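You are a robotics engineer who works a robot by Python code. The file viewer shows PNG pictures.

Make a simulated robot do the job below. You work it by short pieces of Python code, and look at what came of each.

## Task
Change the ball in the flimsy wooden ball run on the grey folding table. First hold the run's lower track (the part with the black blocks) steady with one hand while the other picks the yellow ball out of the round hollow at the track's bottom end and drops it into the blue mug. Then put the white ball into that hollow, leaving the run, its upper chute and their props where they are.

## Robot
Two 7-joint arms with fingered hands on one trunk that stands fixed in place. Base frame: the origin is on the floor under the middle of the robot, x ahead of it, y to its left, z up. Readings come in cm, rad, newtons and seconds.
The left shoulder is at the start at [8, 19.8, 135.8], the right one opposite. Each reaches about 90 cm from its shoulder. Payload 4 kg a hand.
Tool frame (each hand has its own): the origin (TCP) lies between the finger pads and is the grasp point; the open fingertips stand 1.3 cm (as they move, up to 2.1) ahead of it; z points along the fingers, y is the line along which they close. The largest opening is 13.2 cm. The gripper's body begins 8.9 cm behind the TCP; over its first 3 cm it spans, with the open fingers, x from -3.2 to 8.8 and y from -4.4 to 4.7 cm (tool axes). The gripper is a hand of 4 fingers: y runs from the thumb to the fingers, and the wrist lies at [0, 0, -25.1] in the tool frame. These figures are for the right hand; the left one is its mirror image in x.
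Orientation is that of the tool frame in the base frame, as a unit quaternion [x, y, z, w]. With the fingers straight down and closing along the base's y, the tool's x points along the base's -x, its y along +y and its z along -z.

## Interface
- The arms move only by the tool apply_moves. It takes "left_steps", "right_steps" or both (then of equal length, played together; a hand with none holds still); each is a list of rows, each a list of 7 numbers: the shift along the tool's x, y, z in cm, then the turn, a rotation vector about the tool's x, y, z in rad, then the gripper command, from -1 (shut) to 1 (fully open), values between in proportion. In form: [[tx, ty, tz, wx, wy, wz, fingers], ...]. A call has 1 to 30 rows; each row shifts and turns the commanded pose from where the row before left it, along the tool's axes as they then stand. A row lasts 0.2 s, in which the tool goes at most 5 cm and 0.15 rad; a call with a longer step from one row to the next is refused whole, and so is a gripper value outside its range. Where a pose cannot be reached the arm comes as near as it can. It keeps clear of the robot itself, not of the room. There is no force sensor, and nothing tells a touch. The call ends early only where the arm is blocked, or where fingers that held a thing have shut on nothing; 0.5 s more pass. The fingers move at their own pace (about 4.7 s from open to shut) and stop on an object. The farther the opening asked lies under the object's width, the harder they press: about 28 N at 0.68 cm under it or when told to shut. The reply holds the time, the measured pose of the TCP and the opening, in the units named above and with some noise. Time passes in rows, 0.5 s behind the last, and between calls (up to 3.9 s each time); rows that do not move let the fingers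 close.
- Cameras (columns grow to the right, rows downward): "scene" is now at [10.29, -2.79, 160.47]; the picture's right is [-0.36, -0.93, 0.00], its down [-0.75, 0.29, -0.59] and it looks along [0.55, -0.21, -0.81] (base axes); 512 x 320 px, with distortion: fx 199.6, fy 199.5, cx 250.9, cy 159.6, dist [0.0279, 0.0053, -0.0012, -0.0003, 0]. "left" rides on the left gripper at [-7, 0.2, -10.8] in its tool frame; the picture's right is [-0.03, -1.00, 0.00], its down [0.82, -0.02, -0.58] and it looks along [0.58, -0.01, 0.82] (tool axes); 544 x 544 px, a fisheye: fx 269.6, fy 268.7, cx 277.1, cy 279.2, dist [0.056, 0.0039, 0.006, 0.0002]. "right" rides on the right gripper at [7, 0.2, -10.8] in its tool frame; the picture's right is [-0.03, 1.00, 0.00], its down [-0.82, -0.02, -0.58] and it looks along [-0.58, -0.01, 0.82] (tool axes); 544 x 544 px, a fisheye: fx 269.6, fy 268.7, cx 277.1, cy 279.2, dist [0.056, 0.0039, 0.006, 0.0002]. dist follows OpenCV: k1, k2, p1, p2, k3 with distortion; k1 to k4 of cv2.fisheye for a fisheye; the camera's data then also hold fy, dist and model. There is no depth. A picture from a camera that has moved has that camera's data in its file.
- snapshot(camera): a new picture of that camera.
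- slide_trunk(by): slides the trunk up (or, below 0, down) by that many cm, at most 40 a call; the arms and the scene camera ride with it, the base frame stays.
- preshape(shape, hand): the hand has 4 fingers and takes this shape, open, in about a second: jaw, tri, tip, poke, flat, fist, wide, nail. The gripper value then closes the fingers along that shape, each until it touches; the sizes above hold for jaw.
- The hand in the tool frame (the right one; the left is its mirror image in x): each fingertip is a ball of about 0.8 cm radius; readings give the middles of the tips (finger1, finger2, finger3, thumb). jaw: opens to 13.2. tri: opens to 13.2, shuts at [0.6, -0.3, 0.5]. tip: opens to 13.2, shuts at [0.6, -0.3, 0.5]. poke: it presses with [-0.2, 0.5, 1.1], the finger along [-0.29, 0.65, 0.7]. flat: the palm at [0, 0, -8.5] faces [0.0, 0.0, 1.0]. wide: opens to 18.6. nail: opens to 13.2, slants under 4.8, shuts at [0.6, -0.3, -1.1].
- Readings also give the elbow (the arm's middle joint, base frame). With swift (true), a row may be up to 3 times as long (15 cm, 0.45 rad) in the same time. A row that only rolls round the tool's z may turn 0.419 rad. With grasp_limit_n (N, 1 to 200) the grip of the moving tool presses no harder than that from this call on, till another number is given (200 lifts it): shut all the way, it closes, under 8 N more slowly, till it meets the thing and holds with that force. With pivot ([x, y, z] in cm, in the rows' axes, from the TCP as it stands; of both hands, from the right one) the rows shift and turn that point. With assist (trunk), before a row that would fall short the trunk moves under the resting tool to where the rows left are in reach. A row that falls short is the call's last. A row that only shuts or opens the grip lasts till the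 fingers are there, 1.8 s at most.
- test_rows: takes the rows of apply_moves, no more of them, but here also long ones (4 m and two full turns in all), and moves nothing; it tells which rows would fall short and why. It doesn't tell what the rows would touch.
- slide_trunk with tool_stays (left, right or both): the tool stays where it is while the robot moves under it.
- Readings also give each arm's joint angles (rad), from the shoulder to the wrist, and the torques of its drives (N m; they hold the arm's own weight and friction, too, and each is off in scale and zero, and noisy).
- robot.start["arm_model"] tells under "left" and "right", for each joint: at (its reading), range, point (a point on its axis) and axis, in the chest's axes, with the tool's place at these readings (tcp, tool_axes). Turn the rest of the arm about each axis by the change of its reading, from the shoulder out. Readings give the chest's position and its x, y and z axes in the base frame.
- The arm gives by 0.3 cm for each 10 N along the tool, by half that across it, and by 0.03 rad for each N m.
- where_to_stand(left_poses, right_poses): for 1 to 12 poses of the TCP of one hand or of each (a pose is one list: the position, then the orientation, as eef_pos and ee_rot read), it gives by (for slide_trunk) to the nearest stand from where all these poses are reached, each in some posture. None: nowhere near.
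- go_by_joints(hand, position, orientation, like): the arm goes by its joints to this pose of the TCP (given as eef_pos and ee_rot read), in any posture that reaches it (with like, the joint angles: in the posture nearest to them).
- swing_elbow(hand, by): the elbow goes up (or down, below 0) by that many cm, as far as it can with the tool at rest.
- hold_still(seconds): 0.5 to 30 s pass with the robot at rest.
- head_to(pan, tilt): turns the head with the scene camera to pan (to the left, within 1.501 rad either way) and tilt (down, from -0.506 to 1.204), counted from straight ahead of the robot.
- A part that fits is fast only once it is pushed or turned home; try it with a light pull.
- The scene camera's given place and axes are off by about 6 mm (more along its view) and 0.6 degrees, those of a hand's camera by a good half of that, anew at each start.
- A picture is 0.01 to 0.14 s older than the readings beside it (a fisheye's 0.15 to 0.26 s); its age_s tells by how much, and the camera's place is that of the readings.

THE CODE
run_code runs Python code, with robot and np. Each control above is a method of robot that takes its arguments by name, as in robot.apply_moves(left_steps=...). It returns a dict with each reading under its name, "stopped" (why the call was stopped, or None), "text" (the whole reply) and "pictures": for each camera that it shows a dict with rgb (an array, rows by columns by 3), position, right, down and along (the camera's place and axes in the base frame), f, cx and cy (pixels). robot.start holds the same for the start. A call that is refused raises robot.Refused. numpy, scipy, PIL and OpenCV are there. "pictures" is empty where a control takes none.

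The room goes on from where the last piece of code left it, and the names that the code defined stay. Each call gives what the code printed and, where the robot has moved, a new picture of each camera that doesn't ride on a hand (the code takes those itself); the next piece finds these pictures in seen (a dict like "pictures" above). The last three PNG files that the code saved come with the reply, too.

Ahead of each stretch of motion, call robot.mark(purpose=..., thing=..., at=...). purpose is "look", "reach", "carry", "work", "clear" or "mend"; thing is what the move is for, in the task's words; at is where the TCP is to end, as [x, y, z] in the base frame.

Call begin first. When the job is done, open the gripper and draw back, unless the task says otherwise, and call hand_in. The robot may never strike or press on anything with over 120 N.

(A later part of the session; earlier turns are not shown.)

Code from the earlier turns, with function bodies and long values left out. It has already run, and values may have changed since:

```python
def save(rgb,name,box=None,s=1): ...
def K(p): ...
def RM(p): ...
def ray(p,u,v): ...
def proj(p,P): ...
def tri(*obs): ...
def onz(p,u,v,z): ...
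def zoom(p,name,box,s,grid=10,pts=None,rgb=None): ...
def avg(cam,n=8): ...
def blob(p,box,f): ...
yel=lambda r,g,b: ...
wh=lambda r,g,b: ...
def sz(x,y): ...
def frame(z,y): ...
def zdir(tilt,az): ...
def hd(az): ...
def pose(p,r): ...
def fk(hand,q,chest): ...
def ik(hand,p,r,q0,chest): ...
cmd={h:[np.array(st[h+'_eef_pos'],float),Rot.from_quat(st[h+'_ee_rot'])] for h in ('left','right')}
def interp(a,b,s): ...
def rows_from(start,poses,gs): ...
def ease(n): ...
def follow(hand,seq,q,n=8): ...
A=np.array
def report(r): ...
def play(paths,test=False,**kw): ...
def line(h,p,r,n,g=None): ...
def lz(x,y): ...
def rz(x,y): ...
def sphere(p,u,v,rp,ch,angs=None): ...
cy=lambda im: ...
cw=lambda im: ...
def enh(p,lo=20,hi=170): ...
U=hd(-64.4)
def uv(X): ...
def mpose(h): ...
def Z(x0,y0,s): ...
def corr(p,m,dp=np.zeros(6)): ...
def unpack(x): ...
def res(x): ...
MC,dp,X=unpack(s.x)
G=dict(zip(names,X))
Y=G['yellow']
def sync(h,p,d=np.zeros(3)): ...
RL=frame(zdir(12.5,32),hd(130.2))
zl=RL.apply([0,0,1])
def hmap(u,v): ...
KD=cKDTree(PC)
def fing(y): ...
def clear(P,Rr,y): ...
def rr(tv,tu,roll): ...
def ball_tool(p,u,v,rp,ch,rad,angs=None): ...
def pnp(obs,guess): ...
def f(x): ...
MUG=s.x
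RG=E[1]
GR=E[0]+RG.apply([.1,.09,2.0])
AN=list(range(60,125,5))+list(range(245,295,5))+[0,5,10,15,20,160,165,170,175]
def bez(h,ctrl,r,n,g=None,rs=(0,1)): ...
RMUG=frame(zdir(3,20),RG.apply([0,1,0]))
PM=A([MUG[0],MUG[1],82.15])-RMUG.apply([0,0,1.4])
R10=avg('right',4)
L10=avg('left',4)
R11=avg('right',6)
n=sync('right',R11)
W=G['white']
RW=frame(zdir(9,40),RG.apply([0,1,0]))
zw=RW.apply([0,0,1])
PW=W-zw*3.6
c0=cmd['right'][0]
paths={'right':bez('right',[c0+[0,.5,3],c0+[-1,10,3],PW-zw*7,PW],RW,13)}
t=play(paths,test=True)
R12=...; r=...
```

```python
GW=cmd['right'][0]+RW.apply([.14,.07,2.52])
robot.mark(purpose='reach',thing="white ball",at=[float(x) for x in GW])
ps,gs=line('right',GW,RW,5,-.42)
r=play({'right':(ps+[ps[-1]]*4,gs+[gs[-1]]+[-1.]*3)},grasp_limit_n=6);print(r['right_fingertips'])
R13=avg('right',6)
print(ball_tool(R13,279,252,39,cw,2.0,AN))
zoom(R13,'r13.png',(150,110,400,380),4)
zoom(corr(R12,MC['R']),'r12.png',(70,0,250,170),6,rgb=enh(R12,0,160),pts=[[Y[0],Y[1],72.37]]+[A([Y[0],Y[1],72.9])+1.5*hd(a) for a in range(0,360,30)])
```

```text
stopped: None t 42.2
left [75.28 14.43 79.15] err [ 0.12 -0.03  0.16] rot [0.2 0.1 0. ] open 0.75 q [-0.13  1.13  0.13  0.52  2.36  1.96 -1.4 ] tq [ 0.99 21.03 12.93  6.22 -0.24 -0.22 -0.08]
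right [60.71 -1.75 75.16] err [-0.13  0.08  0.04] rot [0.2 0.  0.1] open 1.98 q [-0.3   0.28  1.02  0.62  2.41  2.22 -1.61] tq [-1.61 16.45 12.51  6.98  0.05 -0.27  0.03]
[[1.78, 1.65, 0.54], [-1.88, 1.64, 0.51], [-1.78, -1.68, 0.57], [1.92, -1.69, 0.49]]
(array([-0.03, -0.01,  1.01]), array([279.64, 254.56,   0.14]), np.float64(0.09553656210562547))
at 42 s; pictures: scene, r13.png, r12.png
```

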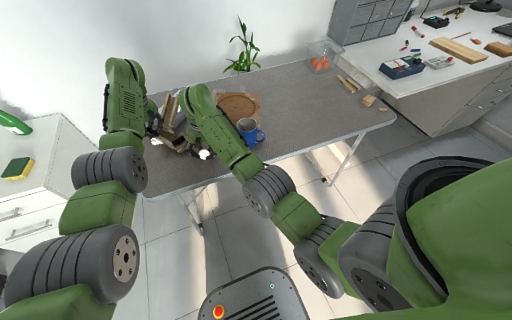

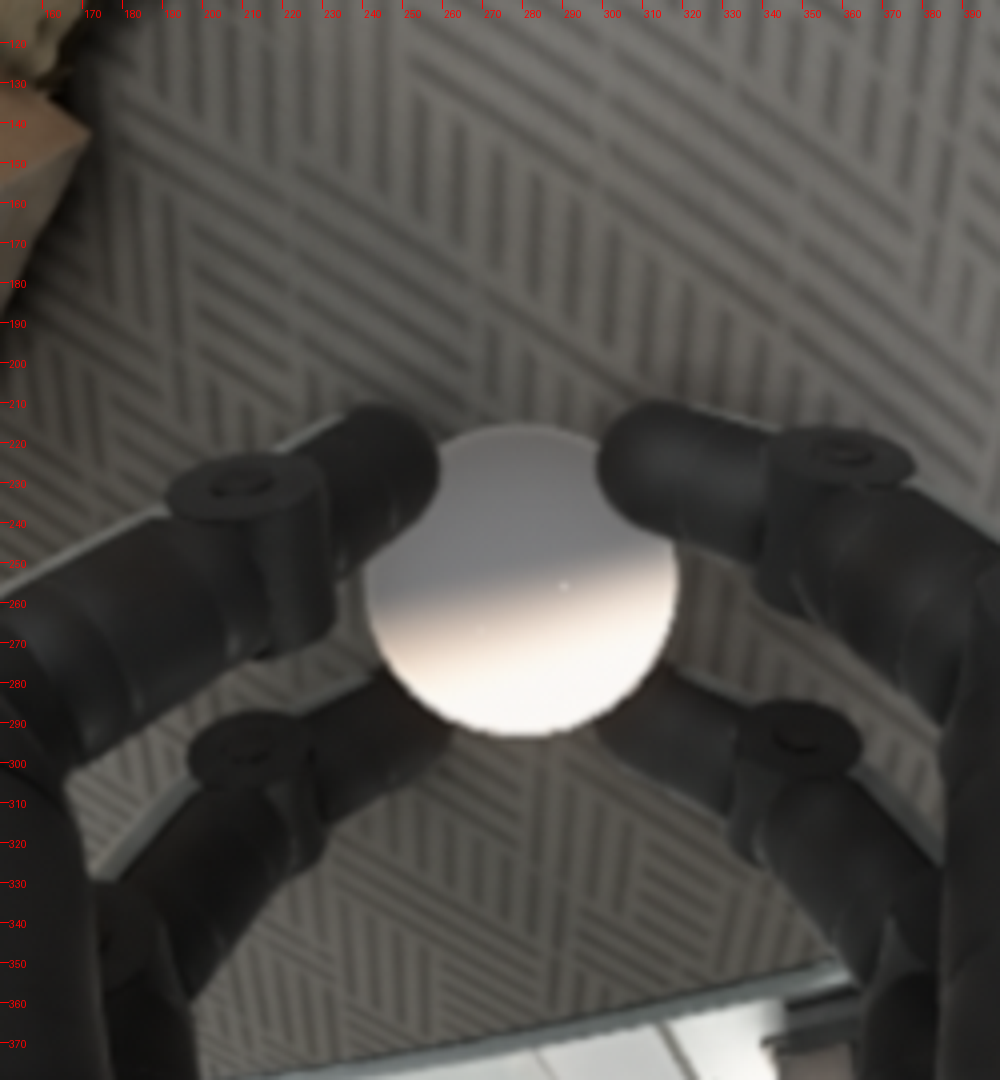

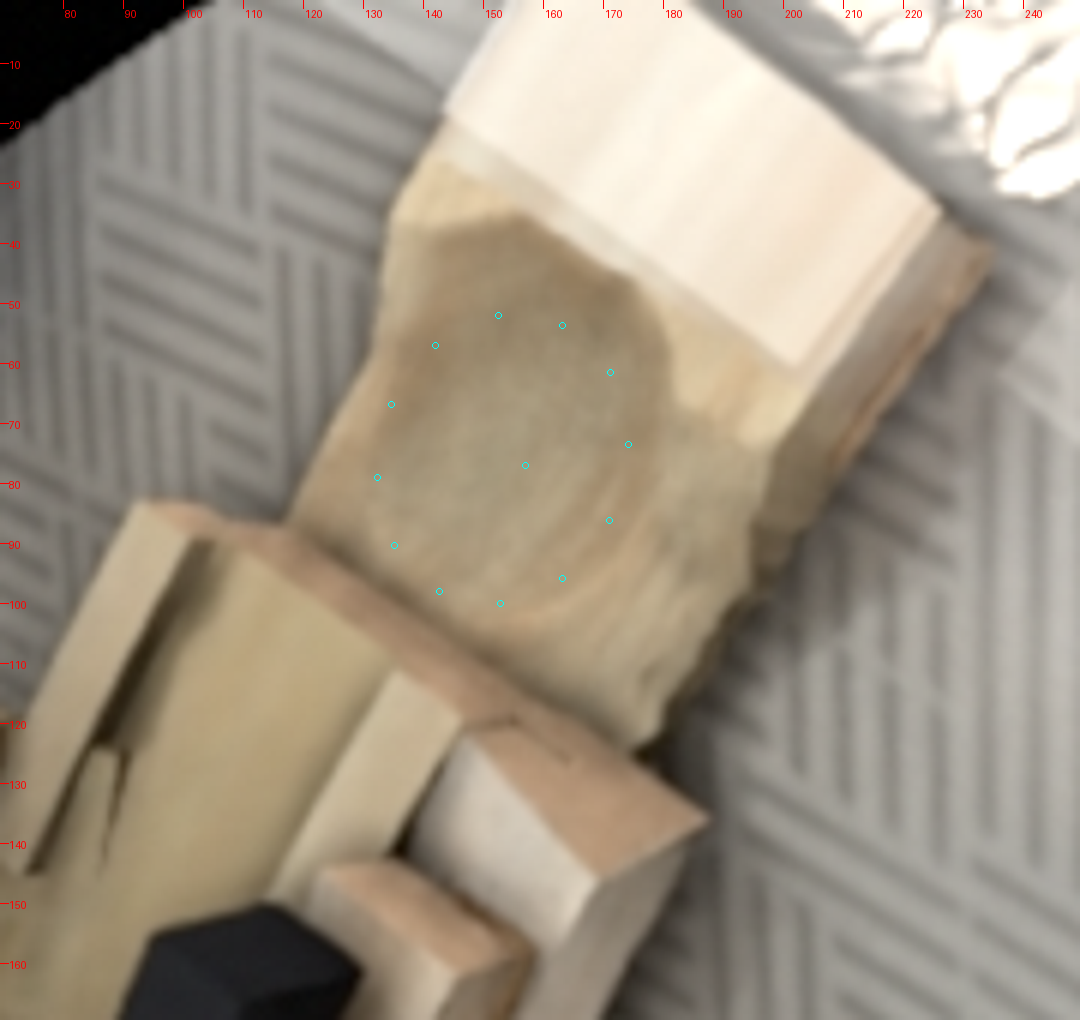

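```python
zg=RG.apply([0,0,1]);c0=cmd['right'][0];PH=GR-zg*2.0+U*.05
paths={'right':bez('right',[c0+[0,0,6],PH-zg*6+U*1.0,PH-zg*3.5,PH],RG,13)}
for P,Rr in paths['right'][0]:
    b=P+Rr.apply([0,0,1.1]);print(P,(KD.query(b)[0]-2).round(2),clear(P,Rr,1.7).min().round(2))
t=play(paths,test=True)
if t['text'].startswith('every') and min(clear(P,Rr,1.7).min() for P,Rr in paths['right'][0])>1:
    robot.mark(purpose='carry',thing="white ball into the hollow",at=[float(x) for x in GR])
    r=play(paths);print(r['right_fingertips'],r['chest position'])
    R14=avg('right',6)
    print(ball_tool(R14,279,254,39,cw,2.0,AN))
    save(enh(R14,0,200),'r14.png',s=2)
```

```text
Traceback (most recent call last):
  File "code29", line 5, in <module>
    b=P+Rr.apply([0,0,1.1]);print(P,(KD.query(b)[0]-2).round(2),clear(P,Rr,1.7).min().round(2))
                                    ^^^^^^^^^^^^^^^^^^^^^^^^
AttributeError: 'float' object has no attribute 'round'
at 42 s; pictures: none, as the robot has not moved
```

```python
cl=[]
for P,Rr in paths['right'][0]:
    b=P+Rr.apply([0,0,1.1]);cl.append((KD.query(b)[0]-2,clear(P,Rr,1.7).min()));print(P,A(cl[-1]))
cl=A(cl)
t=play(paths,test=True)
if t['text'].startswith('every') and cl[:,1].min()>1 and cl[:,0].min()>.4:
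    robot.mark(purpose='carry',thing="white ball into the hollow",at=[float(x) for x in GR])
    r=play(paths);print(r['right_fingertips'],r['chest position'])
    R14=avg('right',6)
    print(ball_tool(R14,279,254,39,cw,2.0,AN))
    save(enh(R14,0,200),'r14.png',s=2)
```

```text
[60.85 -1.83 75.37] [4.49 4.05]
[60.95 -1.83 76.1 ] [4.67 4.48]
[61.37 -1.81 77.2 ] [4.89 4.81]
[62.28 -1.75 78.45] [5.08 4.75]
[63.69 -1.65 79.62] [4.57 4.49]
[65.47 -1.49 80.54] [3.9  4.26]
[67.45 -1.25 81.12] [3.27 3.6 ]
[69.42 -0.9  81.21] [2.96 2.95]
[71.08 -0.43 80.62] [2.86 2.5 ]
[71.98  0.05 79.47] [2.43 1.75]
[72.31  0.35 78.38] [1.5  1.36]
[72.44  0.51 77.67] [0.97 1.27]
[72.49  0.56 77.43] [0.81 1.25]
every row is in reach
right fingertips at the last pose, as now bent (base frame): [[73.5, -1.6, 76.7], [70.2, -0.1, 76.4], [71.6, 2.9, 77.2], [74.9, 1.4, 77.5]]
stopped: None t 45.7
left [75.3  14.43 79.15] err [ 0.14 -0.03  0.16] rot [0.2 0.1 0. ] open 0.75 q [-0.13  1.12  0.13  0.52  2.36  1.96 -1.4 ] tq [ 1.16 21.05 13.24  6.39 -0.27 -0.31 -0.07]
right [72.41  0.38 77.4 ] err [-0.08 -0.18 -0.03] rot [-0.1  0.1  0.1] open 1.99 q [-0.26  0.95  0.39  0.4   2.69  1.84 -1.46] tq [-1.13 21.17 13.32  7.9   0.09 -0.25 -0.02]
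[[1.78, 1.65, 0.54], [-1.88, 1.64, 0.51], [-1.78, -1.68, 0.57], [1.92, -1.69, 0.49]] [0.43, 0.06, 110.14]
(array([-0.04, -0.  ,  1.03]), array([279.68, 254.56,   0.14]), np.float64(0.07316904308832958))
at 46 s; pictures: scene, r14.png
```

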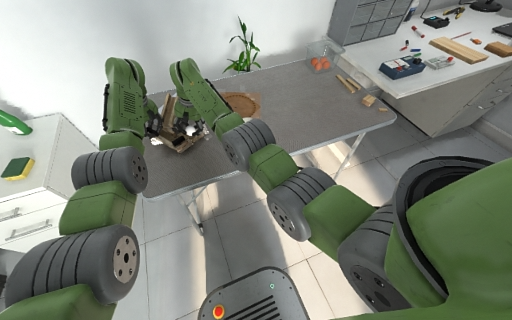

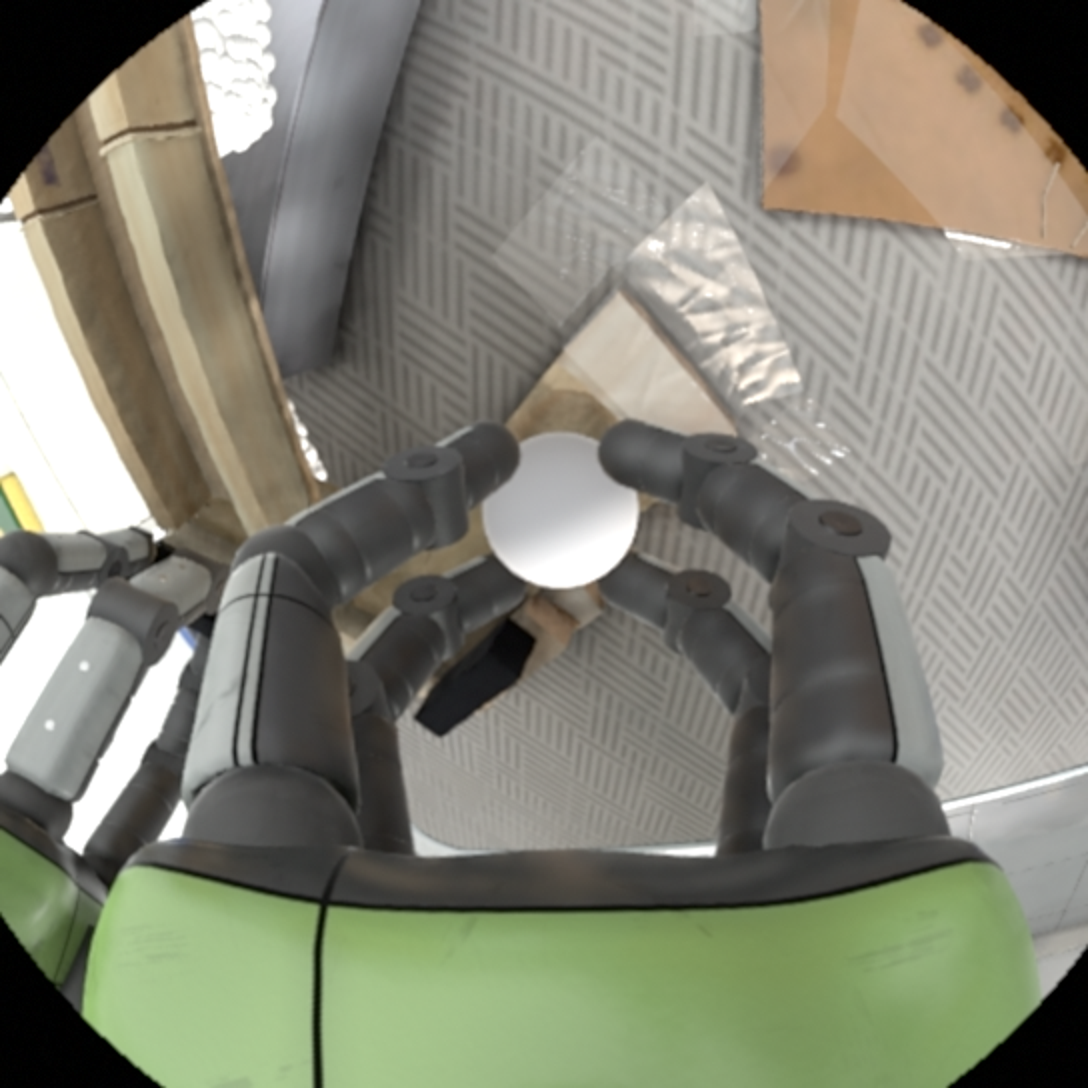

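```python
GP=cmd['right'][0]+RG.apply([0,.08,1.97])
robot.mark(purpose='carry',thing="white ball into the hollow",at=[float(x) for x in GP])
ps,gs=line('right',GP,RG,6)
r=play({'right':(ps+[ps[-1]]*2,gs+[gs[-1],-.45])});print(r['right_fingertips'])
R15=avg('right',6)
print(ball_tool(R15,279,251,39,cw,2.0,AN))
zoom(R15,'r15.png',(150,110,400,380),4,rgb=enh(R15,0,220))
```

```text
stopped: None t 48.3
left [75.3  14.43 79.15] err [ 0.14 -0.03  0.16] rot [0.2 0.1 0. ] open 0.75 q [-0.13  1.12  0.13  0.52  2.36  1.96 -1.4 ] tq [ 1.07 21.24 12.96  6.31 -0.27 -0.35 -0.08]
right [72.89  0.84 75.55] err [0.08 0.   0.04] rot [-0.1  0.2  0.3] open 3.64 q [-0.26  1.    0.3   0.38  2.72  1.76 -1.42] tq [-1.06 21.62 12.51  7.6   0.11 -0.3   0.04]
[[1.76, 2.5, 0.46], [-1.83, 2.59, 0.55], [-1.8, -2.58, 0.46], [1.88, -2.6, 0.41]]
(array([-0.  , -0.04,  1.18]), array([279.01, 252.59,   0.14]), np.float64(0.10653608031223741))
at 48 s; pictures: scene, r15.png
```

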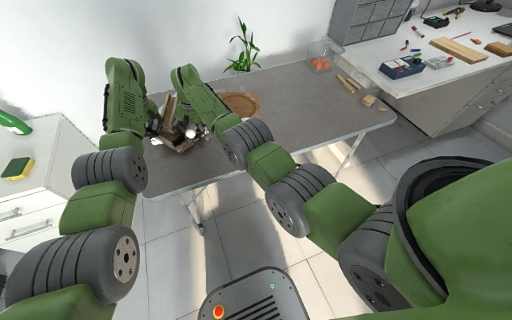

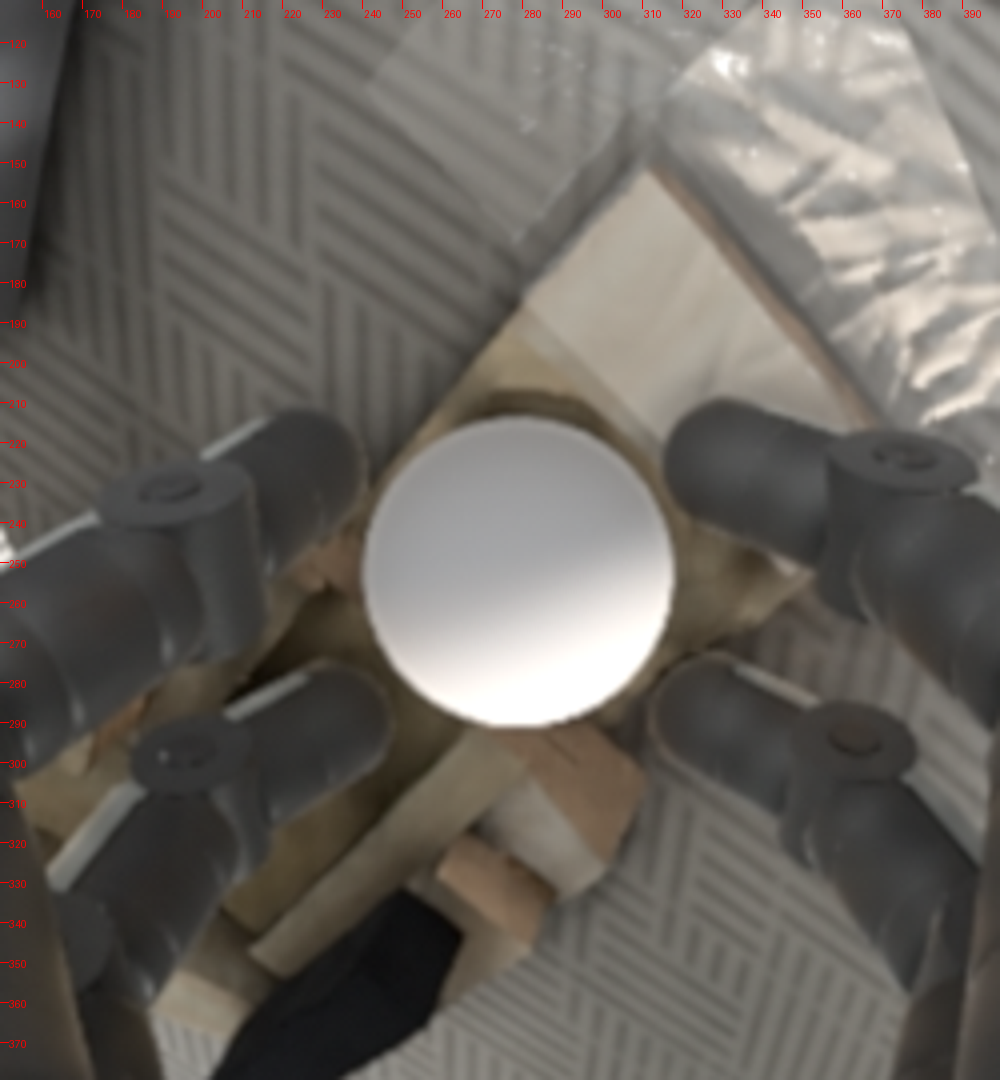

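```python
cr=cmd['right'][0];cl0=cmd['left'][0];ER=A([62,-10,92.]);EL=A([66,17,93.])
pr,gr=bez('right',[cr-zg*6,cr-zg*13,ER],RG,16)
gr=[1. if P[2]>85 else -.45 for P,_ in pr];pr+=[pr[-1]]*8;gr+=[1.]*8
pl,gl=bez('left',[cl0-zl*4,cl0-zl*10,EL],RL,16)
gl=[-1.]*4+[-.7]*4+[1. if P[2]>82 else -.7 for P,_ in pl];pl=[cmd['left']]*8+pl
paths={'left':(pl,gl),'right':(pr,gr)}
print([round(float(clear(P,Rr,2.6).min()),2) for P,Rr in pr[:8]])
t=play(paths,test=True)
if t['text'].startswith('every'):
    robot.mark(purpose='clear',thing="white ball and the run's lower track",at=[float(x) for x in ER])
    r=play(paths)
    R16=avg('right',6);L16=avg('left',6)
    pts=[G[n] for n in G if n!='white']
    zoom(corr(L16,MC['L']),'l16.png',(200,50,500,380),3,grid=50,pts=pts)
    zoom(corr(R16,MC['R']),'r16.png',(0,0,544,544),2,grid=50,pts=pts+[MUG[:3]+MUG[3]*hd(a) for a in range(0,360,30)])
```

```text
[0.22, 0.82, 1.4, 1.45, 2.49, 4.19, 6.1, 8.05]
every row is in reach
left fingertips at the last pose, as now bent (base frame): [[66.8, 18.9, 93.0], [64.1, 16.6, 92.2], [65.5, 14.9, 92.3], [68.2, 17.2, 93.1]]
right fingertips at the last pose, as now bent (base frame): [[62.7, -12.9, 91.1], [59.4, -11.5, 90.8], [61.5, -6.9, 92.0], [64.8, -8.4, 92.3]]
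stopped: None t 54.1
left [65.91 16.75 93.12] err [-0.09 -0.25  0.12] rot [ 0.1  0.1 -0.1] open 13.19 q [-0.11  0.67  1.06  0.46  1.84  2.7  -1.99] tq [ 0.64 17.3  11.6   5.5  -0.05 -0.23 -0.06]
right [61.85 -9.89 92.04] err [-0.15  0.11  0.04] rot [-0.   0.1  0.1] open 13.14 q [-0.11  0.41  1.38  0.39  2.25  2.6  -2.01] tq [-1.53 16.89 11.17  6.94  0.2  -0.22  0.05]
at 54 s; pictures: scene, l16.png, r16.png
```

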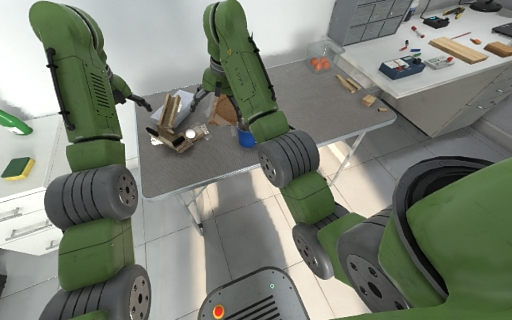

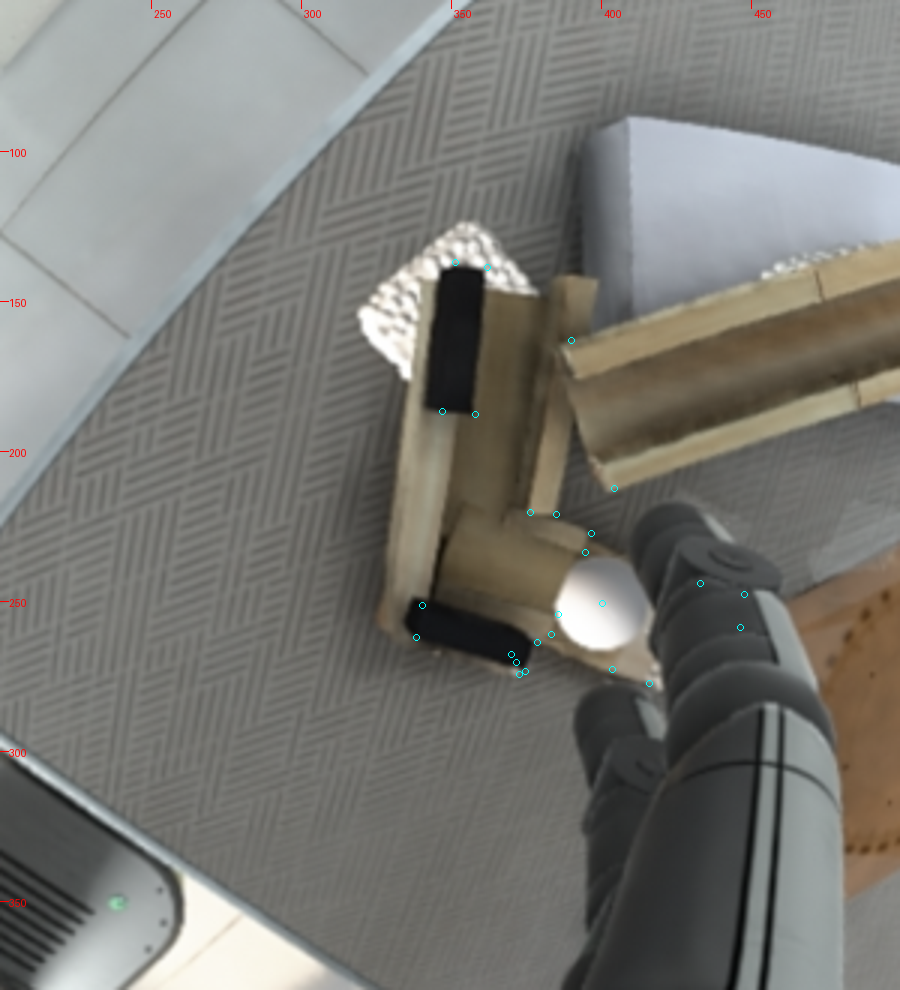

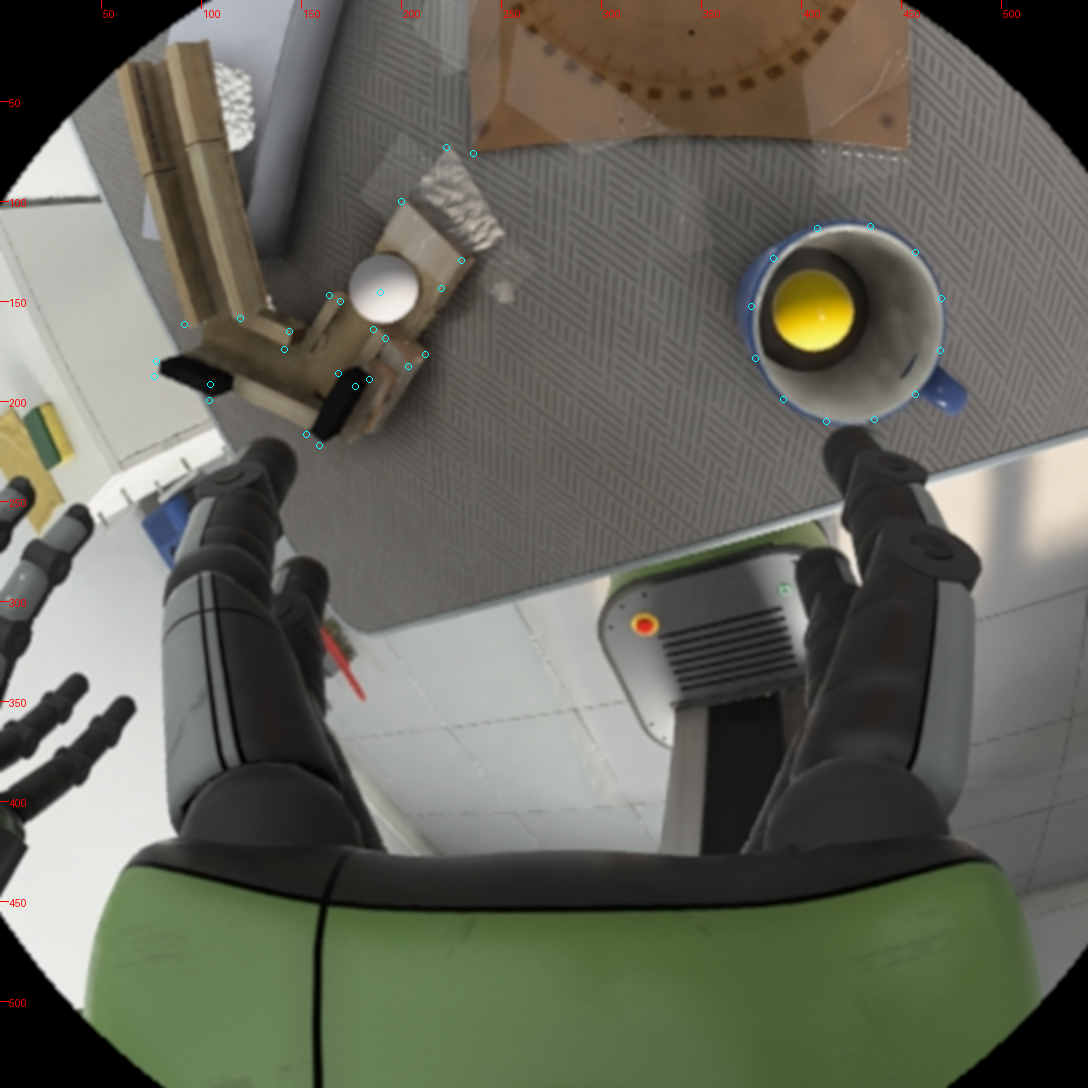

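Request:
hand_in()

```text
Handed in.
```

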